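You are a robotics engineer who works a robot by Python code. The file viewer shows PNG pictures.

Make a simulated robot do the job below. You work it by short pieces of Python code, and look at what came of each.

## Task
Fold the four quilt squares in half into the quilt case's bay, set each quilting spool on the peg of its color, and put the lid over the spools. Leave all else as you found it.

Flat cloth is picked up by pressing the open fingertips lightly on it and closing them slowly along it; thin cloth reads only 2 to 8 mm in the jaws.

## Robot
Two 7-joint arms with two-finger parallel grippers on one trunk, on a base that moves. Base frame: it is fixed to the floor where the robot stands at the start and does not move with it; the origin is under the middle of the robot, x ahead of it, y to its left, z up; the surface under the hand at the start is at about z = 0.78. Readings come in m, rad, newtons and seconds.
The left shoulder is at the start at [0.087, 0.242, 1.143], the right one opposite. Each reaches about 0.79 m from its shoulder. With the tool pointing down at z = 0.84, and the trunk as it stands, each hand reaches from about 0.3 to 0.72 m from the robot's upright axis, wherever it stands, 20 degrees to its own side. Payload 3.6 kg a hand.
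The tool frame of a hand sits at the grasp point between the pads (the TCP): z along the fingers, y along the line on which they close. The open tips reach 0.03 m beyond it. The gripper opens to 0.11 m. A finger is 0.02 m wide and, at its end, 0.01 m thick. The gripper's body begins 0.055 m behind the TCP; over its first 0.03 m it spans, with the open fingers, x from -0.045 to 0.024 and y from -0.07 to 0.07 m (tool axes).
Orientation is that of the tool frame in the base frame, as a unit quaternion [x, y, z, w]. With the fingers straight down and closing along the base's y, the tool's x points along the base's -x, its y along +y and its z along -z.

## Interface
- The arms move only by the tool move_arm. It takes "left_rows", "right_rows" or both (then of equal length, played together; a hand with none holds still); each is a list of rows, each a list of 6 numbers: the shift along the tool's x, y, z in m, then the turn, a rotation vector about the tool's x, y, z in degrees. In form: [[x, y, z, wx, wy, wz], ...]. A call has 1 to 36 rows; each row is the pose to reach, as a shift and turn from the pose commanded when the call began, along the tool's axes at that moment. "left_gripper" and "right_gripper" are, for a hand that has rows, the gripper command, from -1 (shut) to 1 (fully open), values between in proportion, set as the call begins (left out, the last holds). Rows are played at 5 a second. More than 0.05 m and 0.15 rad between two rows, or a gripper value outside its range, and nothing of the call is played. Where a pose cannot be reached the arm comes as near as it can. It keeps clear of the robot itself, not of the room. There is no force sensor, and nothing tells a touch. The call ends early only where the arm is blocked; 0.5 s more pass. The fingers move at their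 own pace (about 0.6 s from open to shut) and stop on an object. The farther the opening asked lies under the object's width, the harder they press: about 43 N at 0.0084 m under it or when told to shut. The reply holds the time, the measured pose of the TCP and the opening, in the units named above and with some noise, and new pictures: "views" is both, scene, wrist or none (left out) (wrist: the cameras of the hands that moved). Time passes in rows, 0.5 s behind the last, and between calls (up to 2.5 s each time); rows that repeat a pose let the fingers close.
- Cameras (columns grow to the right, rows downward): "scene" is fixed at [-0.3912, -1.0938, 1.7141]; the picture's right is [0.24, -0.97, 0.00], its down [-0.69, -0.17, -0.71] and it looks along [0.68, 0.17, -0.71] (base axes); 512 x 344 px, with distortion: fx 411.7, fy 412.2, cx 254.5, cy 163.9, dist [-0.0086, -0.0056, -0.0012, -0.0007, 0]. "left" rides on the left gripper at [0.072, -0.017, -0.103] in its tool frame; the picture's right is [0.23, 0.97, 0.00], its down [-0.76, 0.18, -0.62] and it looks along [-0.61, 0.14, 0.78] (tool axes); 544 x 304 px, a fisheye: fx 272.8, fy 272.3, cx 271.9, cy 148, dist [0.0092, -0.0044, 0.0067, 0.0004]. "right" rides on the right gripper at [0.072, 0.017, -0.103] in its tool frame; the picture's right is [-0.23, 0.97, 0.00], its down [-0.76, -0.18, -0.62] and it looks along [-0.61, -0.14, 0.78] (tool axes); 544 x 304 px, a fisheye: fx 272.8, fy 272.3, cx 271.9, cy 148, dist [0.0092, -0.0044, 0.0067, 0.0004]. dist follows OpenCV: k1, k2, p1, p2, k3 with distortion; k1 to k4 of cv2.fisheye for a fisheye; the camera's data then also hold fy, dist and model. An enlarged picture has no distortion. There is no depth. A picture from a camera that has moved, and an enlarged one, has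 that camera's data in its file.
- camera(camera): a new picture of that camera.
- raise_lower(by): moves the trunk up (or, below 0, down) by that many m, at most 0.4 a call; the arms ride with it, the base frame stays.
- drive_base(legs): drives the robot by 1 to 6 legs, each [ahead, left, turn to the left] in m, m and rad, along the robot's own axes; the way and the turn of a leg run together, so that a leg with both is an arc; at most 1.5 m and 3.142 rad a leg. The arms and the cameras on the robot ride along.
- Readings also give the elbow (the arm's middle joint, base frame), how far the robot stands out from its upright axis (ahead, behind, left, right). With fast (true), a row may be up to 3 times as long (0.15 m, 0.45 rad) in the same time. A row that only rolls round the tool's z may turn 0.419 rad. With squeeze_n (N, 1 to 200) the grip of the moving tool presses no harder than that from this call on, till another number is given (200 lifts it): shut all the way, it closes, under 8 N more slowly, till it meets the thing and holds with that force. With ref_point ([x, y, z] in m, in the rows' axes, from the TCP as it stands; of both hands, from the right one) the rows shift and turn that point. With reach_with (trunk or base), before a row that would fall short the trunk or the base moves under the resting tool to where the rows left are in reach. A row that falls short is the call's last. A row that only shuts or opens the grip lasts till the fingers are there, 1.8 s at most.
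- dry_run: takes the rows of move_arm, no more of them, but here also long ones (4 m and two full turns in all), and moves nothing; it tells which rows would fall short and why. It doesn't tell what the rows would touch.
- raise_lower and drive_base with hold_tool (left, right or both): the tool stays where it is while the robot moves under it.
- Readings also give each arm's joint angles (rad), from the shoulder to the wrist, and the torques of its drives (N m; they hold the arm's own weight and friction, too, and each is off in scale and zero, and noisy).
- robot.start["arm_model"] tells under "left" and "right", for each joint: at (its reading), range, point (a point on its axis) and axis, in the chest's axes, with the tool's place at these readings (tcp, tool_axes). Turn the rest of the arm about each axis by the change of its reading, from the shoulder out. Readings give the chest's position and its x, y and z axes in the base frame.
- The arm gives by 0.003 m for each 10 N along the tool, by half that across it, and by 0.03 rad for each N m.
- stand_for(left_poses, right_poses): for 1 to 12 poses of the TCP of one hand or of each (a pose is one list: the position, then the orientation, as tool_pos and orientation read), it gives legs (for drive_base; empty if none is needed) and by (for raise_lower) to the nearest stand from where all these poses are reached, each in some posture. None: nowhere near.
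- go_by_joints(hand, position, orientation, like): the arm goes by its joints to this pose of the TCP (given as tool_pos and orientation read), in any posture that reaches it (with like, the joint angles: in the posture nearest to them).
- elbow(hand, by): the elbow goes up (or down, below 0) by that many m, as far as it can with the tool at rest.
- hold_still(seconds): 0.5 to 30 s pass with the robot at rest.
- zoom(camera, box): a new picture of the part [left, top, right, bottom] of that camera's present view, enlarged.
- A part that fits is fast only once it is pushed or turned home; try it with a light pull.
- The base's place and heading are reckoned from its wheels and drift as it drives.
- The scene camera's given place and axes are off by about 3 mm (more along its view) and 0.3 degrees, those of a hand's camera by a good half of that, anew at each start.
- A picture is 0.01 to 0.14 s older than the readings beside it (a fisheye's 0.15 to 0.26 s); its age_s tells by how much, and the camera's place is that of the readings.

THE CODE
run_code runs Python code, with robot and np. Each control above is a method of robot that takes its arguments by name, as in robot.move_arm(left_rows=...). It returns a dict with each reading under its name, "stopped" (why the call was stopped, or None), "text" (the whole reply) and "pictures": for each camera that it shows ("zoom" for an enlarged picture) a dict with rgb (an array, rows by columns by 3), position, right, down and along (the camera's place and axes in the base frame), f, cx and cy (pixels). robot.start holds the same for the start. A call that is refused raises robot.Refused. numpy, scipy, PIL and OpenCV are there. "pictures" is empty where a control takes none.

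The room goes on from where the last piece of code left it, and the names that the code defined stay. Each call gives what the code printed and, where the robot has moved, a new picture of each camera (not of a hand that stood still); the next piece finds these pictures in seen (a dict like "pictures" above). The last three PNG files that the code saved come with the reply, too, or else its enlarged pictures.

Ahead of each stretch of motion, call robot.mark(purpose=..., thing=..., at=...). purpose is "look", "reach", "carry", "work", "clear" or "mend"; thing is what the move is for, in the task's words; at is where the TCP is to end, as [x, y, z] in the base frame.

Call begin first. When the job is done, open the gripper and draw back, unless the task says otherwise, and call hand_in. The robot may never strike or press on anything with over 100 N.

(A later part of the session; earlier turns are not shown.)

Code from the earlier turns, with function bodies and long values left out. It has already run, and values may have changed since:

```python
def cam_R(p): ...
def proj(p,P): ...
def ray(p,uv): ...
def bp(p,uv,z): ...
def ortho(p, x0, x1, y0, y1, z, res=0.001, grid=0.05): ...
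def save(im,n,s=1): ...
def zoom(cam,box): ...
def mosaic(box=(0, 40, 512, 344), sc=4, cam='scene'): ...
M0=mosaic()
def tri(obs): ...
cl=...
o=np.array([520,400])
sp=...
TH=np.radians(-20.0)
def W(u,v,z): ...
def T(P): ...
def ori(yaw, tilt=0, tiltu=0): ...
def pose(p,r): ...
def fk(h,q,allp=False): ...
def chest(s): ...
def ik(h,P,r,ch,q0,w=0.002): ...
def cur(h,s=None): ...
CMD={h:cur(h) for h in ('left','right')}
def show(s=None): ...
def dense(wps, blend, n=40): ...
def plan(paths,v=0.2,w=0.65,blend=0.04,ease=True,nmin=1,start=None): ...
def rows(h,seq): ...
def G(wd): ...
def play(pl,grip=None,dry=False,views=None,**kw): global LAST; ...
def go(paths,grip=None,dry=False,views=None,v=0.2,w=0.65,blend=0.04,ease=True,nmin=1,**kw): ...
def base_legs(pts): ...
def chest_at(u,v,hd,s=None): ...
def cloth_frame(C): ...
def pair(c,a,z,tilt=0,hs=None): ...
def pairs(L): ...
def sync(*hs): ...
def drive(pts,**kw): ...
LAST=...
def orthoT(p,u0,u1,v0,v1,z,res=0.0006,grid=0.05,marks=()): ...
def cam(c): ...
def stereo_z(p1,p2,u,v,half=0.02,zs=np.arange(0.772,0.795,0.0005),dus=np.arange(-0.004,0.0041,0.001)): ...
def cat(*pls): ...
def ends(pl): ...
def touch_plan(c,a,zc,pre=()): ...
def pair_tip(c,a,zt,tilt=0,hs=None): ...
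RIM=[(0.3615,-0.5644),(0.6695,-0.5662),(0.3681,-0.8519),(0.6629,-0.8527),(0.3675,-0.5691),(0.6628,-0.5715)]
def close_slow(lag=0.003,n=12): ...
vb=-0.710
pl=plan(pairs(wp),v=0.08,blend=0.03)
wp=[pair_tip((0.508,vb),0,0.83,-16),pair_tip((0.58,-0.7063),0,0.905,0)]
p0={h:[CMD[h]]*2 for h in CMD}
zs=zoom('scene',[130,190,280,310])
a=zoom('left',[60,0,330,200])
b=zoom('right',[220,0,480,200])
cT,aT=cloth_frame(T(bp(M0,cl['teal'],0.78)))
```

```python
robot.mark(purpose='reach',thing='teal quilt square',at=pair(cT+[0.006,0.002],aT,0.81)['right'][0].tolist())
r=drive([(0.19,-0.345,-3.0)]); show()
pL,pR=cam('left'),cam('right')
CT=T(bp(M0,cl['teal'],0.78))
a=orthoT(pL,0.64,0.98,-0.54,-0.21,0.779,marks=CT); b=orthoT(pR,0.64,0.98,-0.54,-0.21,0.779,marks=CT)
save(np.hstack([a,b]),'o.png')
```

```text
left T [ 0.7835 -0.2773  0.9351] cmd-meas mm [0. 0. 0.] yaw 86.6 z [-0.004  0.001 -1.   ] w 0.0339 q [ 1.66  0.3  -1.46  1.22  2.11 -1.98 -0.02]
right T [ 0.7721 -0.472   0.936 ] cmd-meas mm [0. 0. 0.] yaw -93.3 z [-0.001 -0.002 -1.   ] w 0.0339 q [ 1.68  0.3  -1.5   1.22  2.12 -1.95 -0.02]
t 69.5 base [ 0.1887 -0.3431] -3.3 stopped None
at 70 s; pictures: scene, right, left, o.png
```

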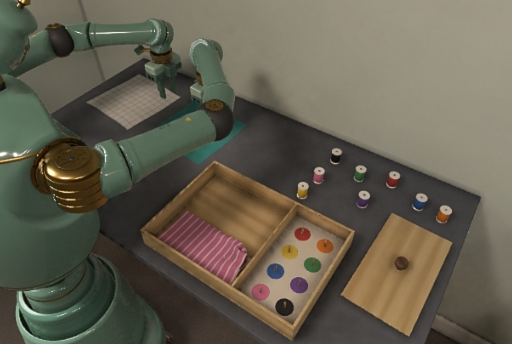

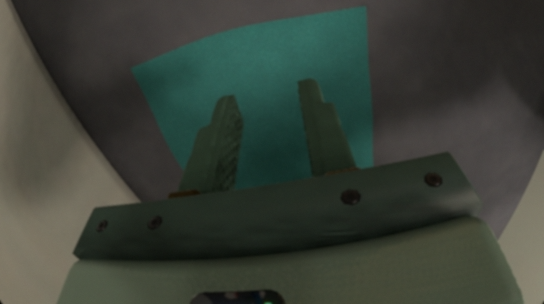

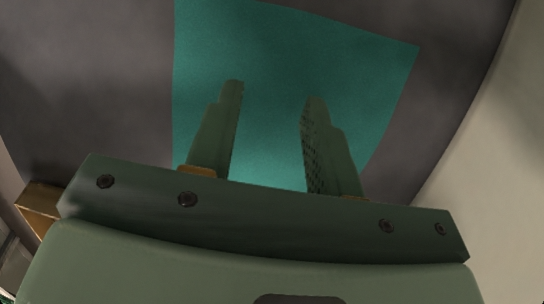

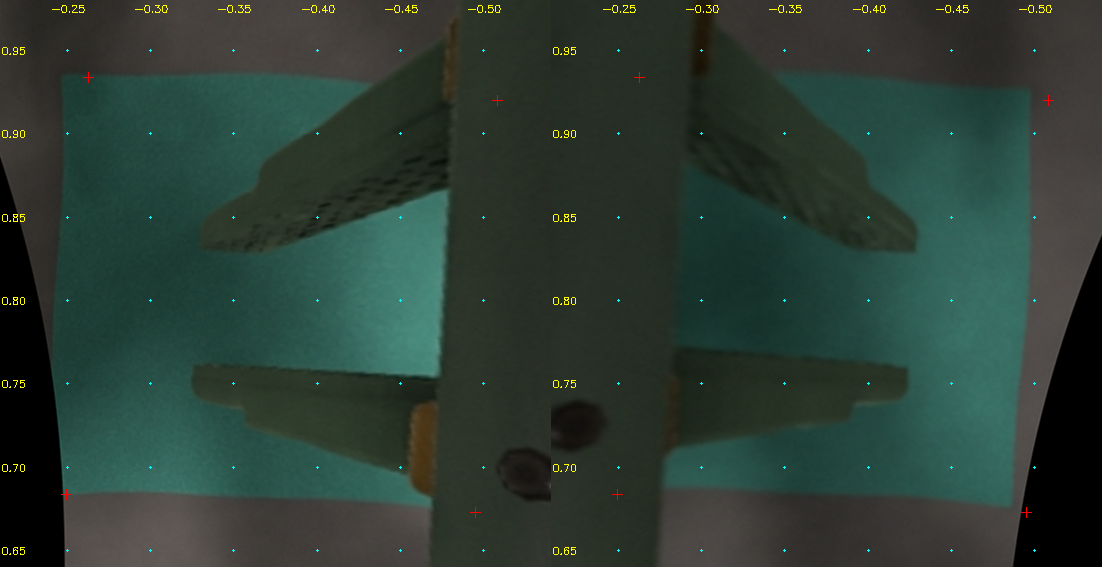

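```python
cT,aT=np.array([0.8063,-0.3695]),-2.2; HS=0.102
pl=touch_plan(cT,aT,0.8085); r=play(pl,dry=True)
if 'every row' in r['text']:
    r=play(pl,grip=G(0.034)); show()
    lags=[cur(h)[0][2]-CMD[h][0][2] for h in ('left','right')]
    if min(lags)>0.0015:
        robot.mark(purpose='work',thing='teal quilt square',at=cur('right')[0].tolist())
        r=close_slow(); show()
a=zoom('left',[150,0,400,200]); b=zoom('right',[150,0,400,200])
save(np.hstack([a['rgb'],b['rgb']]),'z.png')
```

```text
8 rows: every row is in reach
left T [ 0.8088 -0.2673  0.8107] cmd-meas mm [ 1.4 -0.3 -2.2] yaw 88.0 z [-0.001 -0.002 -1.   ] w 0.0339 q [ 1.44  0.2  -1.44  0.91  1.81 -1.72 -0.31]
right T [ 0.8018 -0.4713  0.8113] cmd-meas mm [ 0.5 -0.1 -2.8] yaw -92.3 z [ 0.004 -0.005 -1.   ] w 0.0339 q [ 1.45  0.13 -1.47  0.82  1.82 -1.7  -0.37]
t 71.4 base [ 0.1886 -0.3434] -3.3 stopped None
left T [ 0.8082 -0.2692  0.812 ] cmd-meas mm [ 2.   1.6 -4.3] yaw 87.6 z [-0.003 -0.    -1.   ] w 0.0021 q [ 1.44  0.2  -1.44  0.91  1.81 -1.72 -0.32]
right T [ 0.8019 -0.4712  0.8112] cmd-meas mm [ 0.4 -0.2 -2.9] yaw -92.4 z [ 0.001  0.002 -1.   ] w 0.002 q [ 1.45  0.13 -1.46  0.82  1.82 -1.7  -0.37]
t 76.2 base [ 0.1886 -0.3434] -3.3 stopped None
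at 76 s; pictures: scene, right, left, z.png
```

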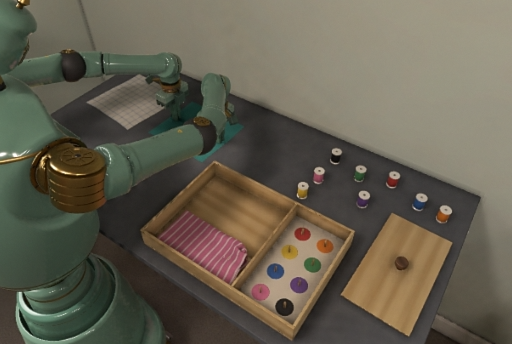

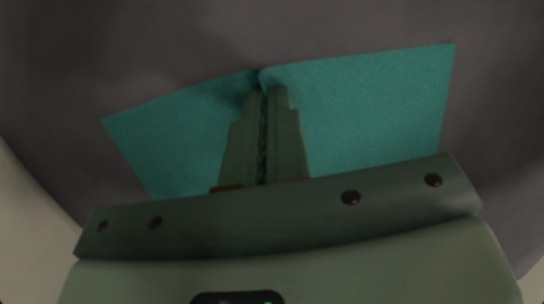

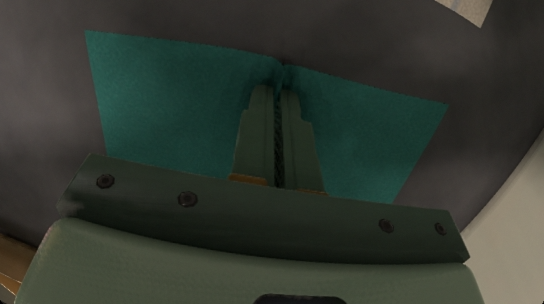

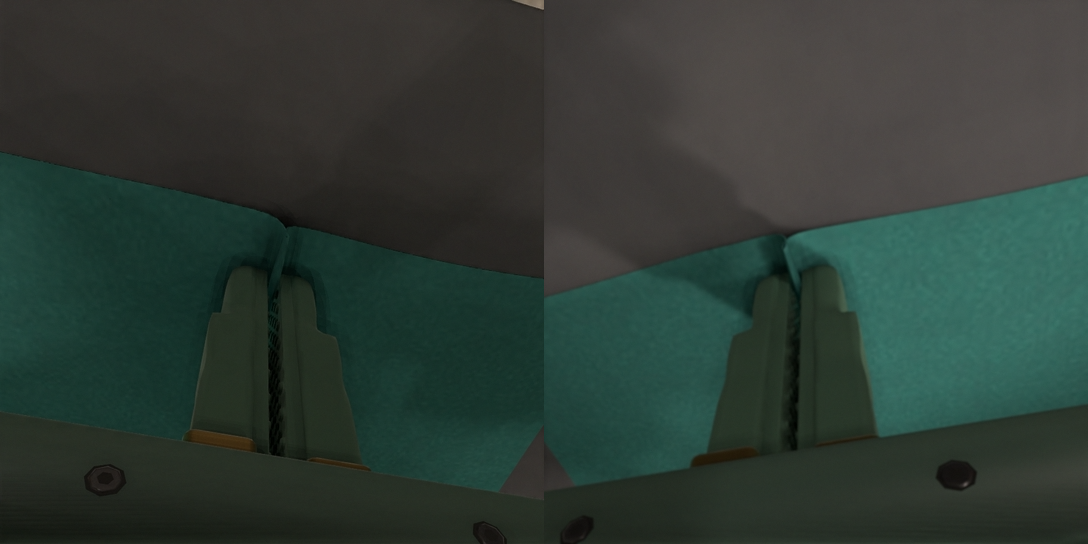

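```python
def lift_plan(c,a,end):
    p0={h:[CMD[h]]*1 for h in CMD}
    p1=plan(pairs([pair(c,a,0.826)]),v=0.045,ease=False)
    p2=plan(pairs([pair(c,a,0.94),end]),v=0.13,blend=0.05,start=ends(p1))
    return cat(p0,p1,p2)
end=pair((0.765,-0.376),-3.3,0.99)
robot.mark(purpose='work',thing='teal quilt square',at=end['right'][0].tolist())
r=play(lift_plan(cT,aT,end),grip=-1,squeeze_n=20); show()
if min(LAST['left_width'],LAST['right_width'])>0.001:
    robot.mark(purpose='carry',thing='teal quilt square',at=pair((0.70,-0.71),0,0.99)['right'][0].tolist())
    r=drive([(0.122,-0.705,0)]); show()
    pL,pR=cam('left'),cam('right')
    a=orthoT(pL,0.34,0.80,-0.92,-0.52,0.843,0.0007,marks=RIM); b=orthoT(pR,0.34,0.80,-0.92,-0.52,0.843,0.0007,marks=RIM)
    save(np.hstack([a,b]),'o.png')
    zs=zoom('scene',[180,80,340,220]); save(zs['rgb'],'s.png',2)
```

```text
left T [ 0.7688 -0.2749  0.991 ] cmd-meas mm [ 2.1  0.8 -1. ] yaw 86.6 z [ 0.002  0.006 -1.   ] w 0.0019 q [ 1.77  0.34 -1.46  1.31  2.25 -2.07  0.1 ]
right T [ 0.7595 -0.4795  0.9917] cmd-meas mm [-0.4  1.6 -1.7] yaw -93.4 z [ 0.  0. -1.] w 0.0017 q [ 1.78  0.35 -1.48  1.3   2.26 -2.06  0.08]
t 79.3 base [ 0.1886 -0.3434] -3.3 stopped None
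left T [ 0.6992 -0.6041  0.9909] cmd-meas mm [0. 0. 0.] yaw 90.5 z [-0.003  0.007 -1.   ] w 0.0019 q [ 1.77  0.34 -1.46  1.31  2.25 -2.07  0.1 ]
right T [ 0.7037 -0.8078  0.9932] cmd-meas mm [0. 0. 0.] yaw -89.5 z [ 0.  0. -1.] w 0.0017 q [ 1.78  0.35 -1.48  1.3   2.26 -2.06  0.08]
t 82.3 base [ 0.1229 -0.7113] 0.7 stopped None
at 82 s; pictures: scene, right, left, o.png, s.png
```

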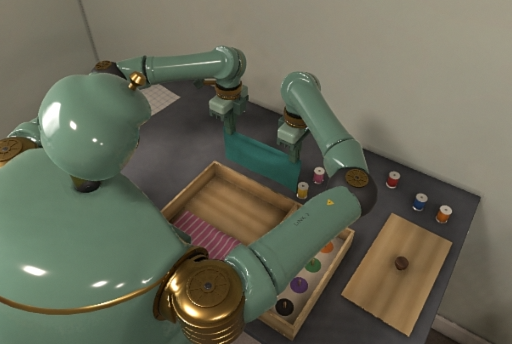

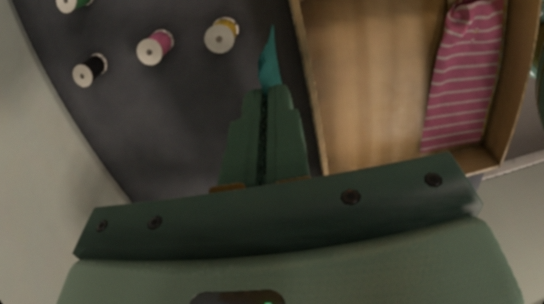

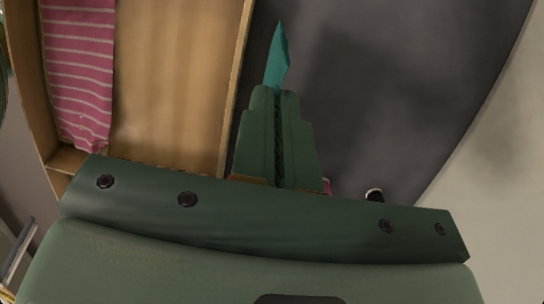

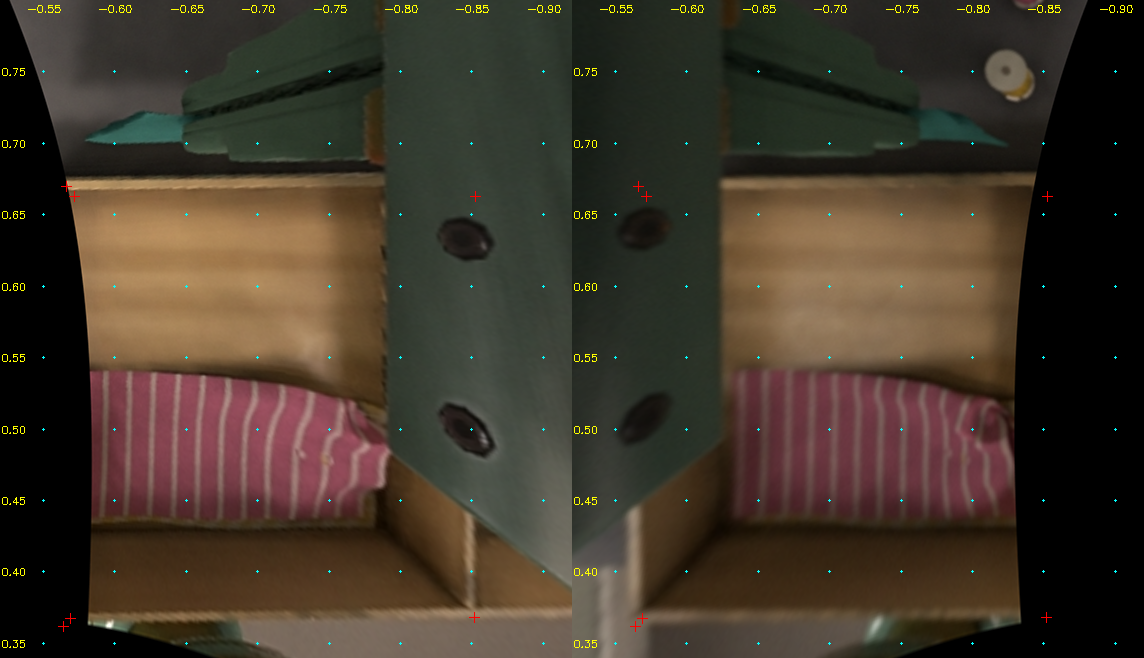

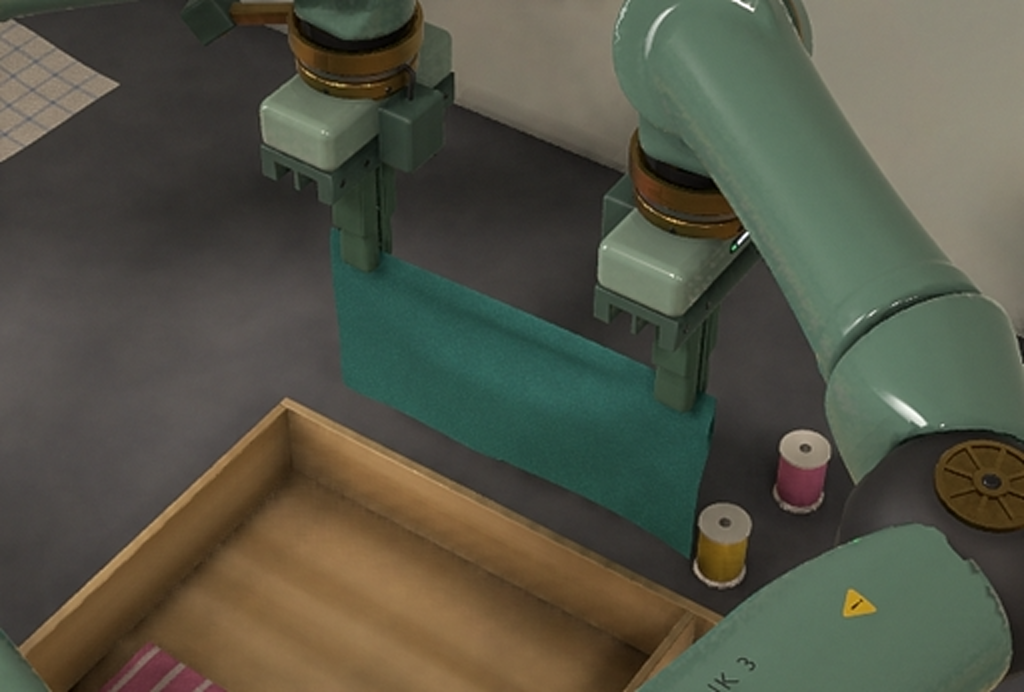

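```python
def lay_far(uw,vb,a,zend):
    return [pair_tip((uw+0.025,vb),a,0.925,0),pair_tip((uw-0.013,vb),a,0.888,8),pair_tip((uw-0.068,vb),a,0.852,15),pair_tip((uw-0.10,vb),a,0.823,20),pair_tip((uw-0.122,vb),a,zend,20)]
wp=lay_far(0.6695,-0.706,0.6,0.80)
pl=plan(pairs(wp),v=0.08,blend=0.03); r=play(pl,dry=True)
if 'every row' in r['text']:
    robot.mark(purpose='carry',thing='teal quilt square',at=wp[-1]['right'][0].tolist())
    r=play(pl); show()
    zs=zoom('scene',[160,130,320,270]); save(zs['rgb'],'s.png',2)
```

```text
17 rows: every row is in reach
left T [ 0.5377 -0.604   0.8291] cmd-meas mm [-1.5 -0.1 -0.9] yaw 90.4 z [ 0.342 -0.002 -0.94 ] w 0.0019 q [ 1.39  0.58 -1.69  2.19  1.36 -1.84  0.67]
right T [ 0.539  -0.8072  0.8296] cmd-meas mm [-0.7 -0.9 -1.4] yaw -89.4 z [ 0.337  0.002 -0.942] w 0.0017 q [ 1.42  0.58 -1.72  2.19  1.37 -1.82  0.68]
t 86.3 base [ 0.123  -0.7109] 0.7 stopped None
at 86 s; pictures: scene, right, left, s.png
```

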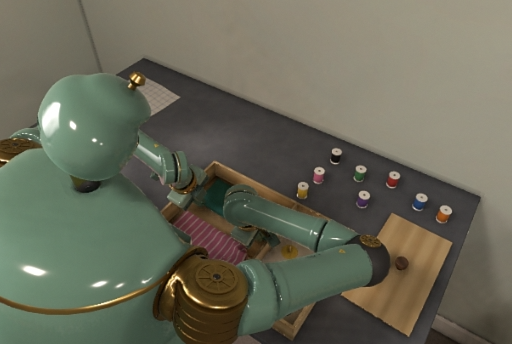

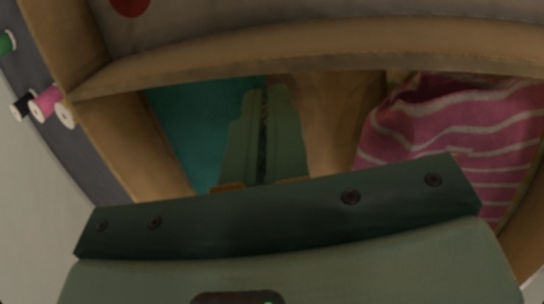

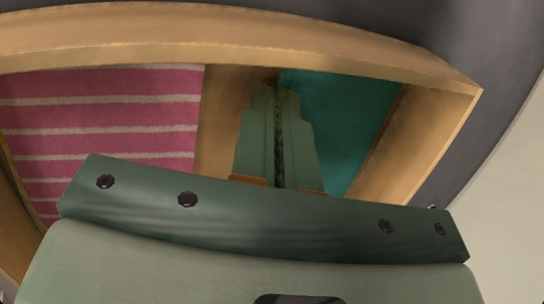

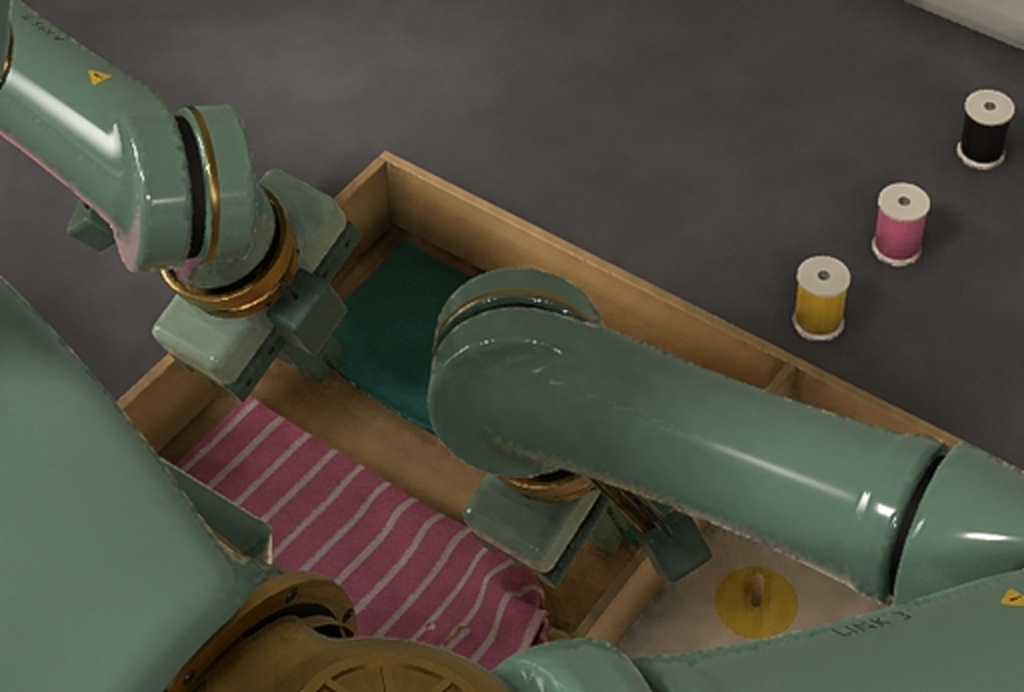

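```python
vb=-0.706
wp=[pair_tip((0.535,vb),0.6,0.825,16),pair_tip((0.56,vb),0.6,0.885,6),pair_tip((0.69,-0.704),0.7,0.905,0)]
robot.mark(purpose='clear',thing='teal quilt square',at=wp[-1]['right'][0].tolist())
p0={h:[CMD[h]]*2 for h in CMD}
r=play(cat(p0,plan(pairs(wp),v=0.16)),grip=G(0.034),squeeze_n=200); show()
zs=zoom('scene',[160,130,320,270]); save(zs['rgb'],'s.png',2)
cG,aG=np.array([0.808,-0.067]),-6.2
g=pair(cG,aG,0.8085)
r=robot.stand_for(left_poses=[pose(*g['left'])],right_poses=[pose(*g['right'])]); print(r['text'])
x,y,a=LAST['robot x, y, heading']
for l in r['legs']:
    x,y,a=x+np.cos(a)*l[0]-np.sin(a)*l[1],y+np.sin(a)*l[0]+np.cos(a)*l[1],a+l[2]
print(T([x,y,0]),np.degrees(a-TH))
for st in [(0.22,-0.25,9),(0.21,-0.24,8),(0.20,-0.235,7)]:
    ch=chest_at(*st); print(st,[ (ik(h,*g[h],ch,np.array(LAST[h+'_joint angles']))) for h in g])
```

```text
left T [ 0.6893 -0.6013  0.935 ] cmd-meas mm [-0.6 -0.7  0. ] yaw 90.6 z [ 0.003  0.001 -1.   ] w 0.0338 q [ 1.66  0.38 -1.48  1.38  2.11 -1.96  0.07]
right T [ 0.6915 -0.8056  0.9366] cmd-meas mm [-0.3 -0.4 -1.6] yaw -89.3 z [-0.002  0.004 -1.   ] w 0.0339 q [ 1.68  0.38 -1.5   1.38  2.12 -1.95  0.06]
t 89.3 base [ 0.123  -0.7109] 0.7 stopped None
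legs: None
by: None
Traceback (most recent call last):
  File "code43", line 12, in <module>
    for l in r['legs']:
             ~^^^^^^^^
TypeError: 'NoneType' object is not iterable
at 89 s; pictures: scene, right, left, s.png
```

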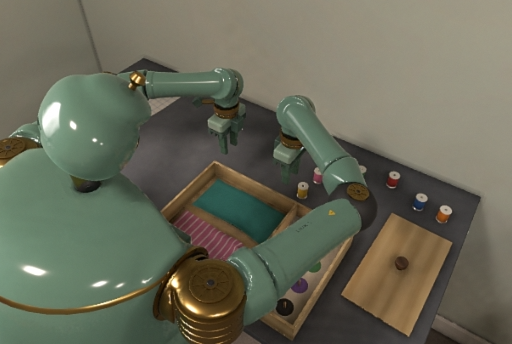

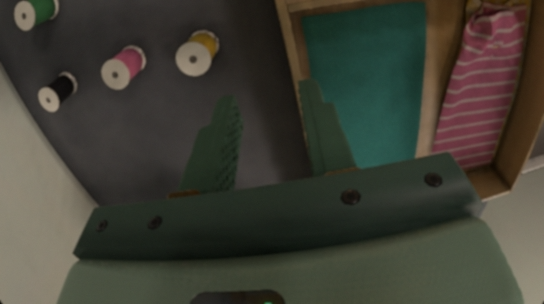

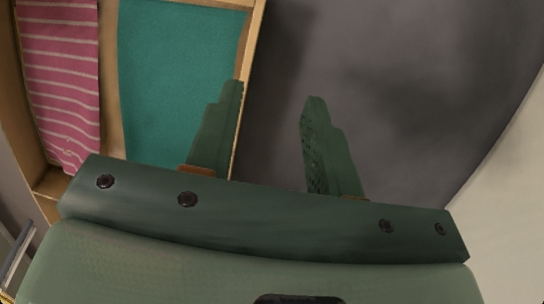

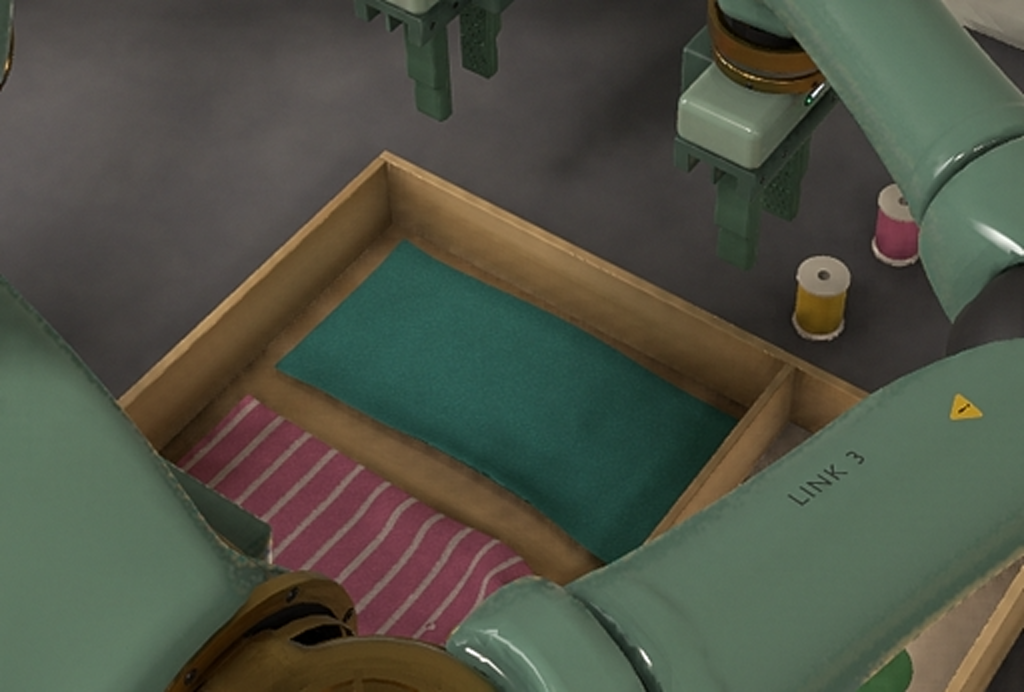

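```python
for st in [(0.22,-0.25,9),(0.21,-0.24,8),(0.20,-0.235,7)]:
    ch=chest_at(*st); print(st,[ (ik(h,*g[h],ch,np.array(LAST[h+'_joint angles']))) for h in g])
for uu in (0.808,0.79,0.77):
    g2=pair((uu,-0.067),aG,0.8085)
    r=robot.stand_for(left_poses=[pose(*g2['left'])],right_poses=[pose(*g2['right'])])
    x,y,a=LAST['robot x, y, heading']
    for l in r['legs'] or []:
        x,y,a=x+np.cos(a)*l[0]-np.sin(a)*l[1],y+np.sin(a)*l[0]+np.cos(a)*l[1],a+l[2]
    print(uu,r['legs'],r['by'],T([x,y,0]),np.degrees(a-TH))
print(LAST['stands out'])
```

```text
(0.22, -0.25, 9) [(array([ 1.4543,  0.3089, -1.4614,  0.8479,  1.8469, -1.6682, -0.7873]), np.float64(5.502047382120115e-05)), (array([ 1.4799,  0.0058, -1.5894,  0.8912,  1.8635, -1.6552,  0.0994]), np.float64(2.9422983311267697e-05))]
(0.21, -0.24, 8) [(array([ 1.4607,  0.284 , -1.4656,  0.7945,  1.8529, -1.6608, -0.801 ]), np.float64(6.336326311265402e-05)), (array([ 1.4827, -0.0211, -1.5867,  0.8187,  1.8702, -1.6486,  0.0329]), np.float64(3.956035765200433e-05))]
(0.2, -0.235, 7) [(array([ 1.4674,  0.2639, -1.4689,  0.7321,  1.861 , -1.6519, -0.8292]), np.float64(7.58529768659946e-05)), (array([ 1.487 , -0.078 , -1.5876,  0.7005,  1.8821, -1.6373, -0.0514]), np.float64(6.281567978417355e-05))]
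0.808 None None [ 0.123  -0.7109  0.    ] 0.6913223040912555
0.79 [[0.0, 0.6, 0.0]] -0.1 [ 0.1157 -0.111   0.    ] 0.6913223040912555
0.77 [[0.075, 0.525, 0.0]] 0.0 [ 0.1916 -0.1851  0.    ] 0.6913223040912555
[0.623, 0.324, 0.397, 0.397]
at 89 s; pictures: scene
```

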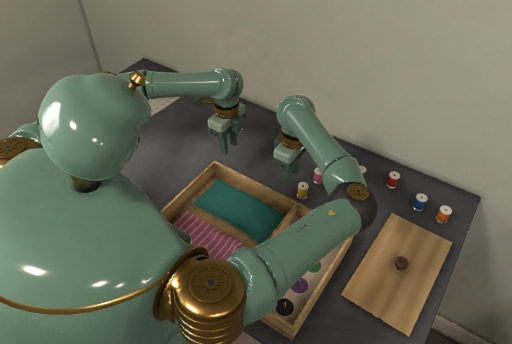

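```python
robot.mark(purpose='reach',thing='grey quilt square',at=g['right'][0].tolist())
r=drive([(0.21,-0.235,7.0)]); show()
pL,pR=cam('left'),cam('right')
CG=T(bp(M0,cl['grey'],0.78))
a=orthoT(pL,0.64,0.98,-0.24,0.10,0.779,marks=CG); b=orthoT(pR,0.64,0.98,-0.24,0.10,0.779,marks=CG)
save(np.hstack([a,b]),'o.png')
```

```text
left T [ 0.7551 -0.0643  0.9345] cmd-meas mm [0. 0. 0.] yaw 97.4 z [ 0.004 -0.    -1.   ] w 0.0338 q [ 1.66  0.38 -1.48  1.38  2.11 -1.96  0.07]
right T [ 0.7813 -0.267   0.9356] cmd-meas mm [0. 0. 0.] yaw -82.7 z [ 0.     0.004 -1.   ] w 0.0339 q [ 1.67  0.38 -1.5   1.38  2.12 -1.94  0.06]
t 92.2 base [ 0.2055 -0.2341] 7.3 stopped None
at 92 s; pictures: scene, right, left, o.png
```

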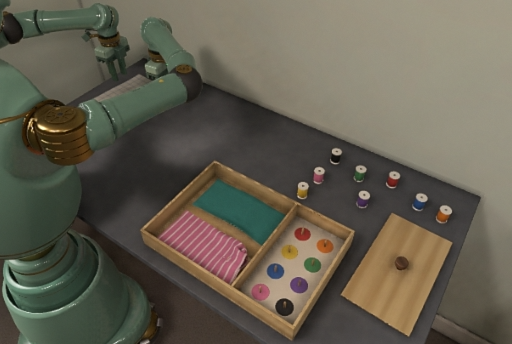

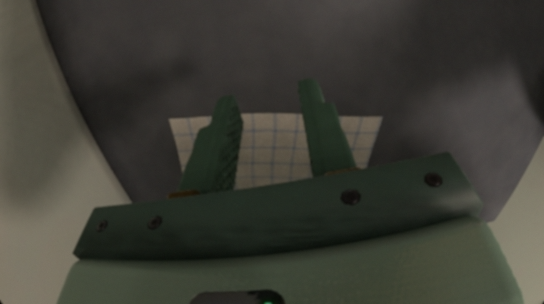

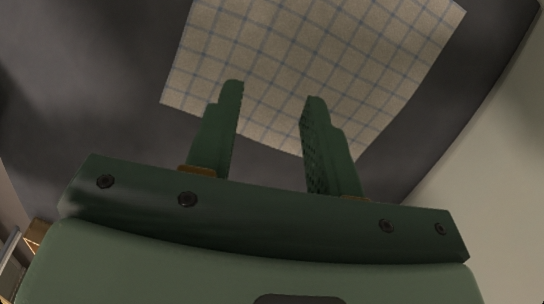

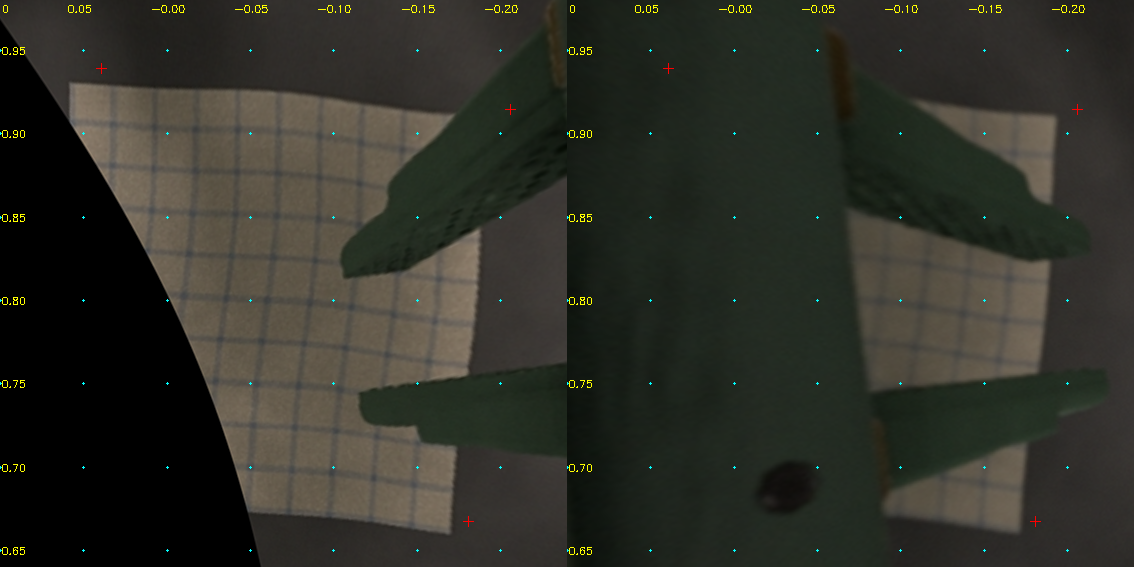

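```python
cG,aG=np.array([0.796,-0.0565]),-4.5
pl=touch_plan(cG,aG,0.8085,pre=[pair(cG,aG,0.87)]); r=play(pl,dry=True)
if 'every row' in r['text']:
    robot.mark(purpose='reach',thing='grey quilt square',at=pl['right'][-1][0].tolist())
    r=play(pl,grip=G(0.034)); show()
    pL,pR=cam('left'),cam('right')
    a=orthoT(pL,0.64,0.98,-0.24,0.10,0.779); b=orthoT(pR,0.64,0.98,-0.24,0.10,0.779)
    save(np.hstack([a,b]),'o.png')
    lags=[cur(h)[0][2]-CMD[h][0][2] for h in ('left','right')]
    if min(lags)>0.0015:
        robot.mark(purpose='work',thing='grey quilt square',at=cur('right')[0].tolist())
        r=close_slow(); show()
a=zoom('left',[150,0,400,200]); b=zoom('right',[150,0,400,200])
save(np.hstack([a['rgb'],b['rgb']]),'z.png')
```

```text
10 rows: every row is in reach
left T [0.8036 0.0457 0.8121] cmd-meas mm [ 0.4 -0.5 -3.6] yaw 85.3 z [ 0.004  0.002 -1.   ] w 0.0337 q [ 1.4   0.37 -1.35  0.93  1.78 -1.74 -0.7 ]
right T [ 0.7881 -0.158   0.8116] cmd-meas mm [-0.1 -0.2 -3.1] yaw -94.5 z [ 0.  0. -1.] w 0.0339 q [ 1.47 -0.06 -1.54  0.79  1.84 -1.68  0.01]
t 94.5 base [ 0.2054 -0.2345] 7.4 stopped None
left T [0.8039 0.0462 0.811 ] cmd-meas mm [ 0.1 -1.  -2.4] yaw 85.3 z [ 0.004  0.002 -1.   ] w 0.0019 q [ 1.4   0.38 -1.35  0.94  1.78 -1.74 -0.7 ]
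right T [ 0.7876 -0.1576  0.8116] cmd-meas mm [ 0.4 -0.6 -3. ] yaw -94.5 z [ 0.001  0.002 -1.   ] w 0.0019 q [ 1.46 -0.06 -1.54  0.79  1.83 -1.68  0.02]
t 99.3 base [ 0.2054 -0.2345] 7.3 stopped None
at 99 s; pictures: scene, right, left, o.png, z.png
```

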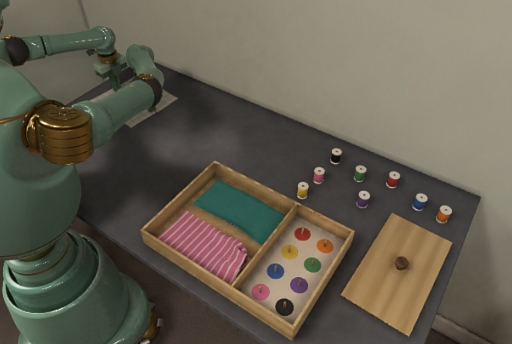

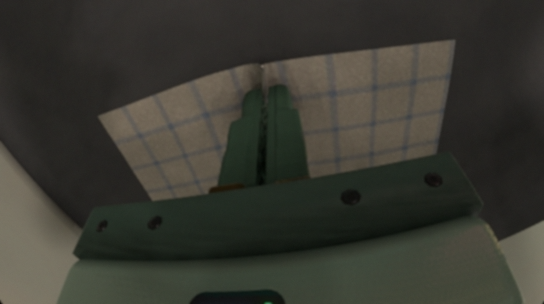

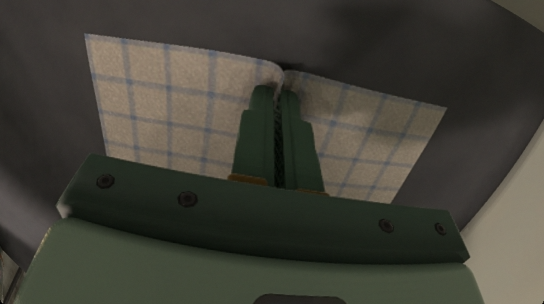

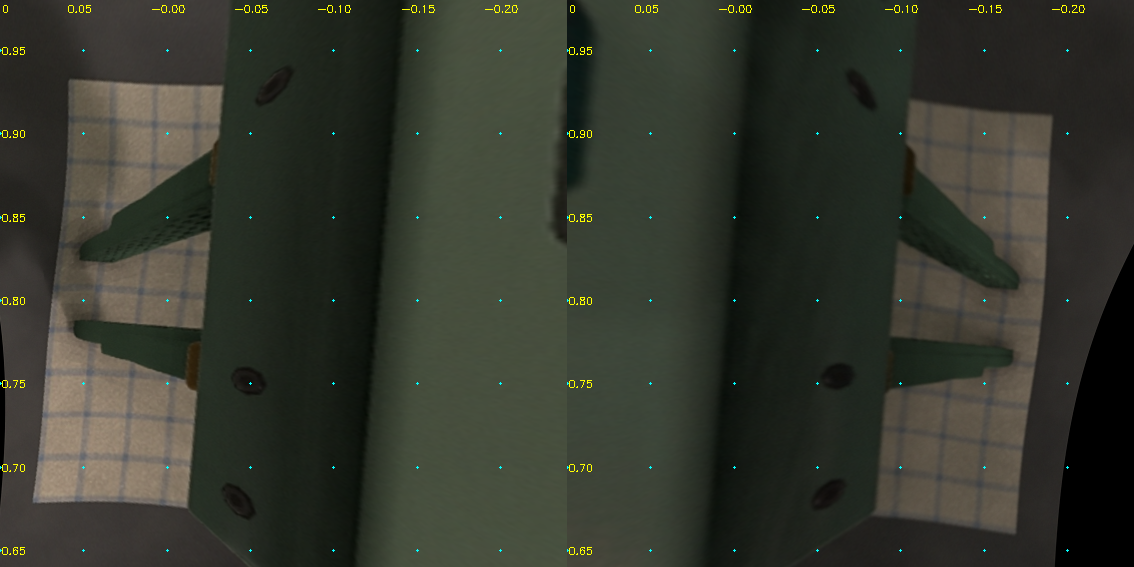

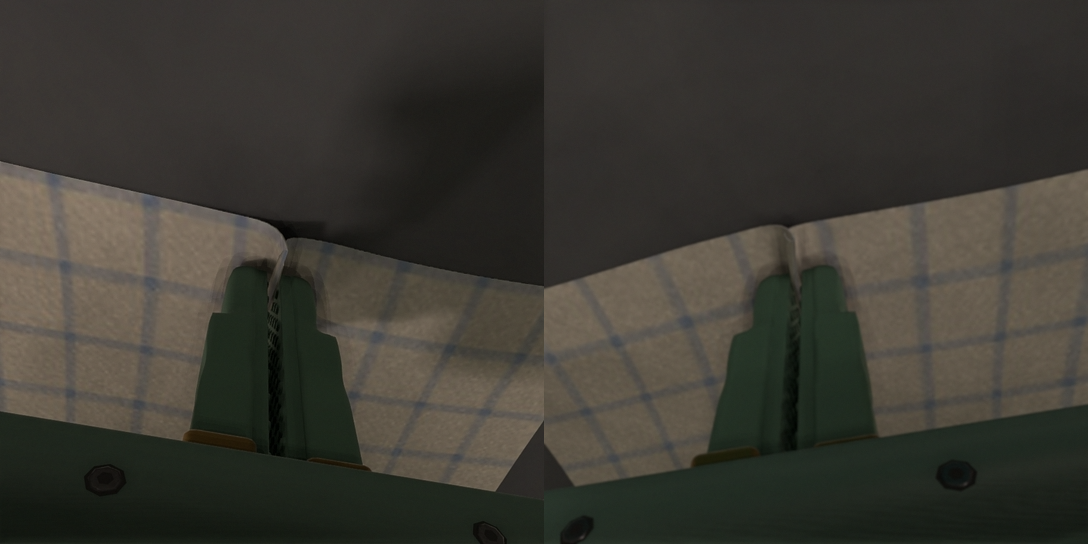

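```python
end=pair((0.7785,-0.161),7.3,0.99)
robot.mark(purpose='work',thing='grey quilt square',at=end['right'][0].tolist())
p0={h:[CMD[h]]*1 for h in CMD}
p1=plan(pairs([pair(cG,aG,0.826)]),v=0.045,ease=False)
p2=plan(pairs([pair(cG,aG,0.965),end]),v=0.13,blend=0.04,start=ends(p1))
r=play(cat(p0,p1,p2),grip=-1,squeeze_n=20); show()
if min(LAST['left_width'],LAST['right_width'])>0.001:
    robot.mark(purpose='carry',thing='grey quilt square',at=pair((0.70,-0.71),0,0.99)['right'][0].tolist())
    r=drive([(0.115,-0.70,0)]); show()
    pL,pR=cam('left'),cam('right')
    a=orthoT(pL,0.34,0.80,-0.92,-0.52,0.843,0.0007,marks=RIM); b=orthoT(pR,0.34,0.80,-0.92,-0.52,0.843,0.0007,marks=RIM)
    save(np.hstack([a,b]),'o.png')
    zs=zoom('scene',[180,80,340,220]); save(zs['rgb'],'s.png',2)
```

```text
left T [ 0.7639 -0.0575  0.9916] cmd-meas mm [ 1.6 -2.3 -1.6] yaw 97.1 z [-0.004  0.    -1.   ] w 0.0019 q [ 1.78  0.36 -1.48  1.32  2.26 -2.06  0.08]
right T [ 0.79   -0.2619  0.9883] cmd-meas mm [ 1.4 -0.3  1.7] yaw -82.7 z [-0.004  0.    -1.   ] w 0.0018 q [ 1.75  0.34 -1.44  1.31  2.25 -2.09  0.11]
t 102.6 base [ 0.2054 -0.2345] 7.3 stopped None
left T [ 0.6893 -0.5867  0.9923] cmd-meas mm [0. 0. 0.] yaw 90.3 z [-0.003 -0.    -1.   ] w 0.0019 q [ 1.78  0.36 -1.48  1.32  2.26 -2.06  0.08]
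right T [ 0.6921 -0.7929  0.9899] cmd-meas mm [0. 0. 0.] yaw -89.5 z [-0.003  0.002 -1.   ] w 0.0018 q [ 1.75  0.34 -1.44  1.31  2.25 -2.09  0.11]
t 106.2 base [ 0.1163 -0.6992] 0.5 stopped None
at 106 s; pictures: scene, right, left, o.png, s.png
```

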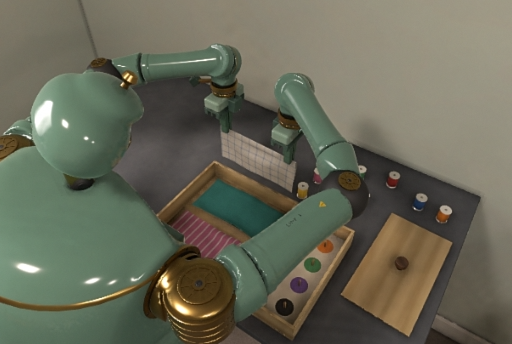

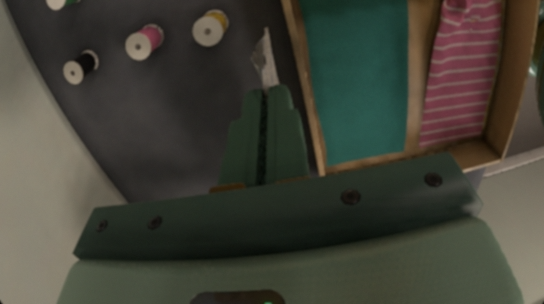

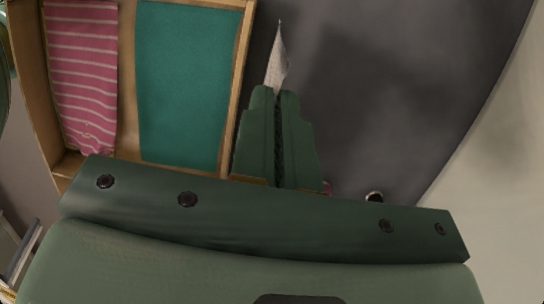

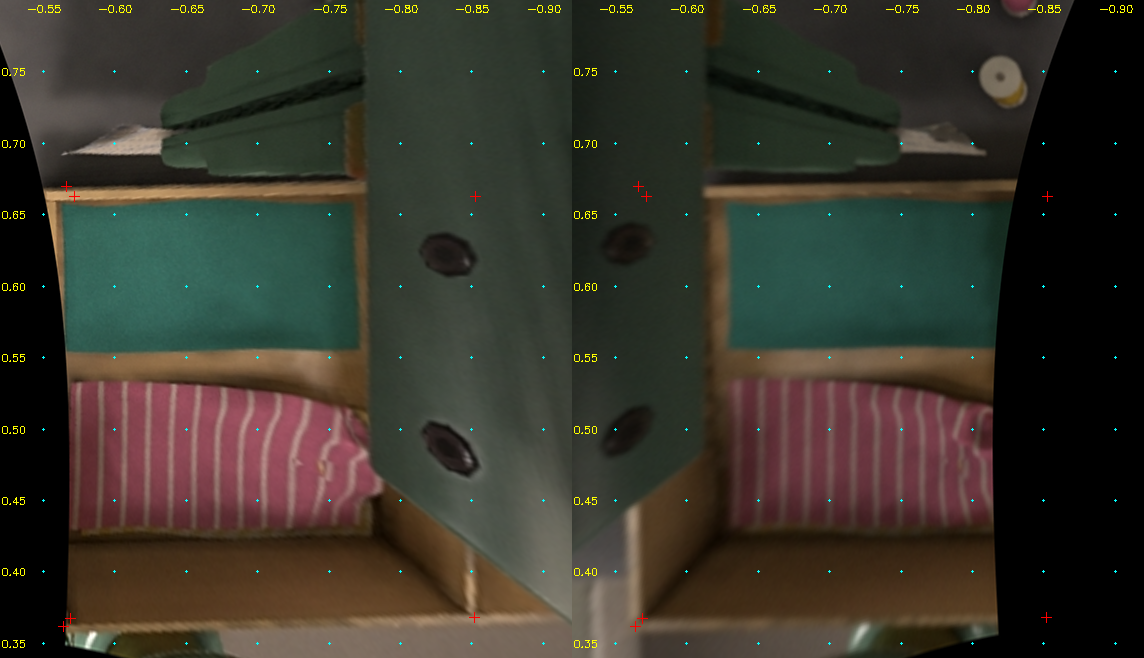

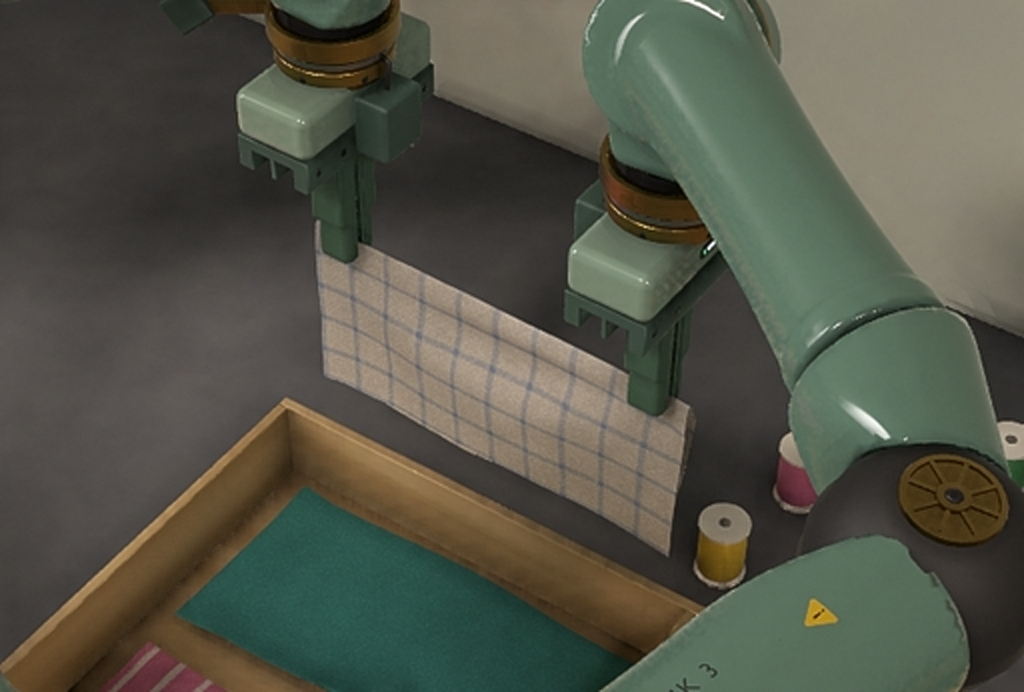

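```python
vb=-0.703
wp=lay_far(0.663,vb,1.1,0.803)
pl=plan(pairs(wp),v=0.08,blend=0.03); r=play(pl,dry=True)
if 'every row' in r['text']:
    robot.mark(purpose='carry',thing='grey quilt square',at=wp[-1]['right'][0].tolist())
    r=play(pl); show()
    zs=zoom('scene',[160,130,320,270]); save(zs['rgb'],'s.png',2)
for k,v in sp.items(): print(k,T(bp(M0,np.array(v)+[1100,380],0.825)))
pegs_px={'red':(690,377),'orange':(780,425),'yellow':(638,448),'green':(730,500),'blue':(582,525),'purple':(677,581),'pink':(521,608),'black':(618,669)}
for k,v in pegs_px.items(): print('peg',k,T(bp(M0,np.array(v)+o,0.787)))
print('lid',T(bp(M0,np.array([(469,312),(714,432),(540,806),(264,639)])+[1100,380],0.79)), T(bp(M0,np.array((509,508))+[1100,380],0.82)))
```

```text
17 rows: every row is in reach
left T [ 0.5303 -0.6002  0.8313] cmd-meas mm [-1.5 -1.  -0.1] yaw 91.0 z [ 0.34   0.008 -0.94 ] w 0.0019 q [ 1.44  0.55 -1.72  2.17  1.4  -1.83  0.71]
right T [ 0.5331 -0.8045  0.8288] cmd-meas mm [-0.4 -0.7  2.4] yaw -89.1 z [ 0.342  0.001 -0.94 ] w 0.0018 q [ 1.36  0.62 -1.65  2.2   1.36 -1.86  0.63]
t 110.2 base [ 0.1164 -0.6989] 0.5 stopped None
black [ 0.9291 -0.849   0.825 ]
pink [ 0.8241 -0.8435  0.825 ]
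yellow [ 0.7441 -0.8327  0.825 ]
green [ 0.9015 -0.943   0.825 ]
purple [ 0.8106 -0.9937  0.825 ]
red [ 0.9326 -1.0369  0.825 ]
blue [ 0.8932 -1.1322  0.825 ]
orange [ 0.8866 -1.2022  0.825 ]
peg red [ 0.6201 -0.9036  0.787 ]
peg orange [ 0.62   -0.9719  0.787 ]
peg yellow [ 0.5521 -0.903   0.787 ]
peg green [ 0.5517 -0.9714  0.787 ]
peg blue [ 0.4836 -0.9026  0.787 ]
peg purple [ 0.4837 -0.9714  0.787 ]
peg pink [ 0.4151 -0.9019  0.787 ]
peg black [ 0.4148 -0.9707  0.787 ]
lid [[ 0.8239 -1.0791  0.79  ]
 [ 0.8186 -1.2507  0.79  ]
 [ 0.512  -1.239   0.79  ]
 [ 0.5167 -1.0676  0.79  ]] [ 0.6643 -1.1582  0.82  ]
at 110 s; pictures: scene, right, left, s.png
```

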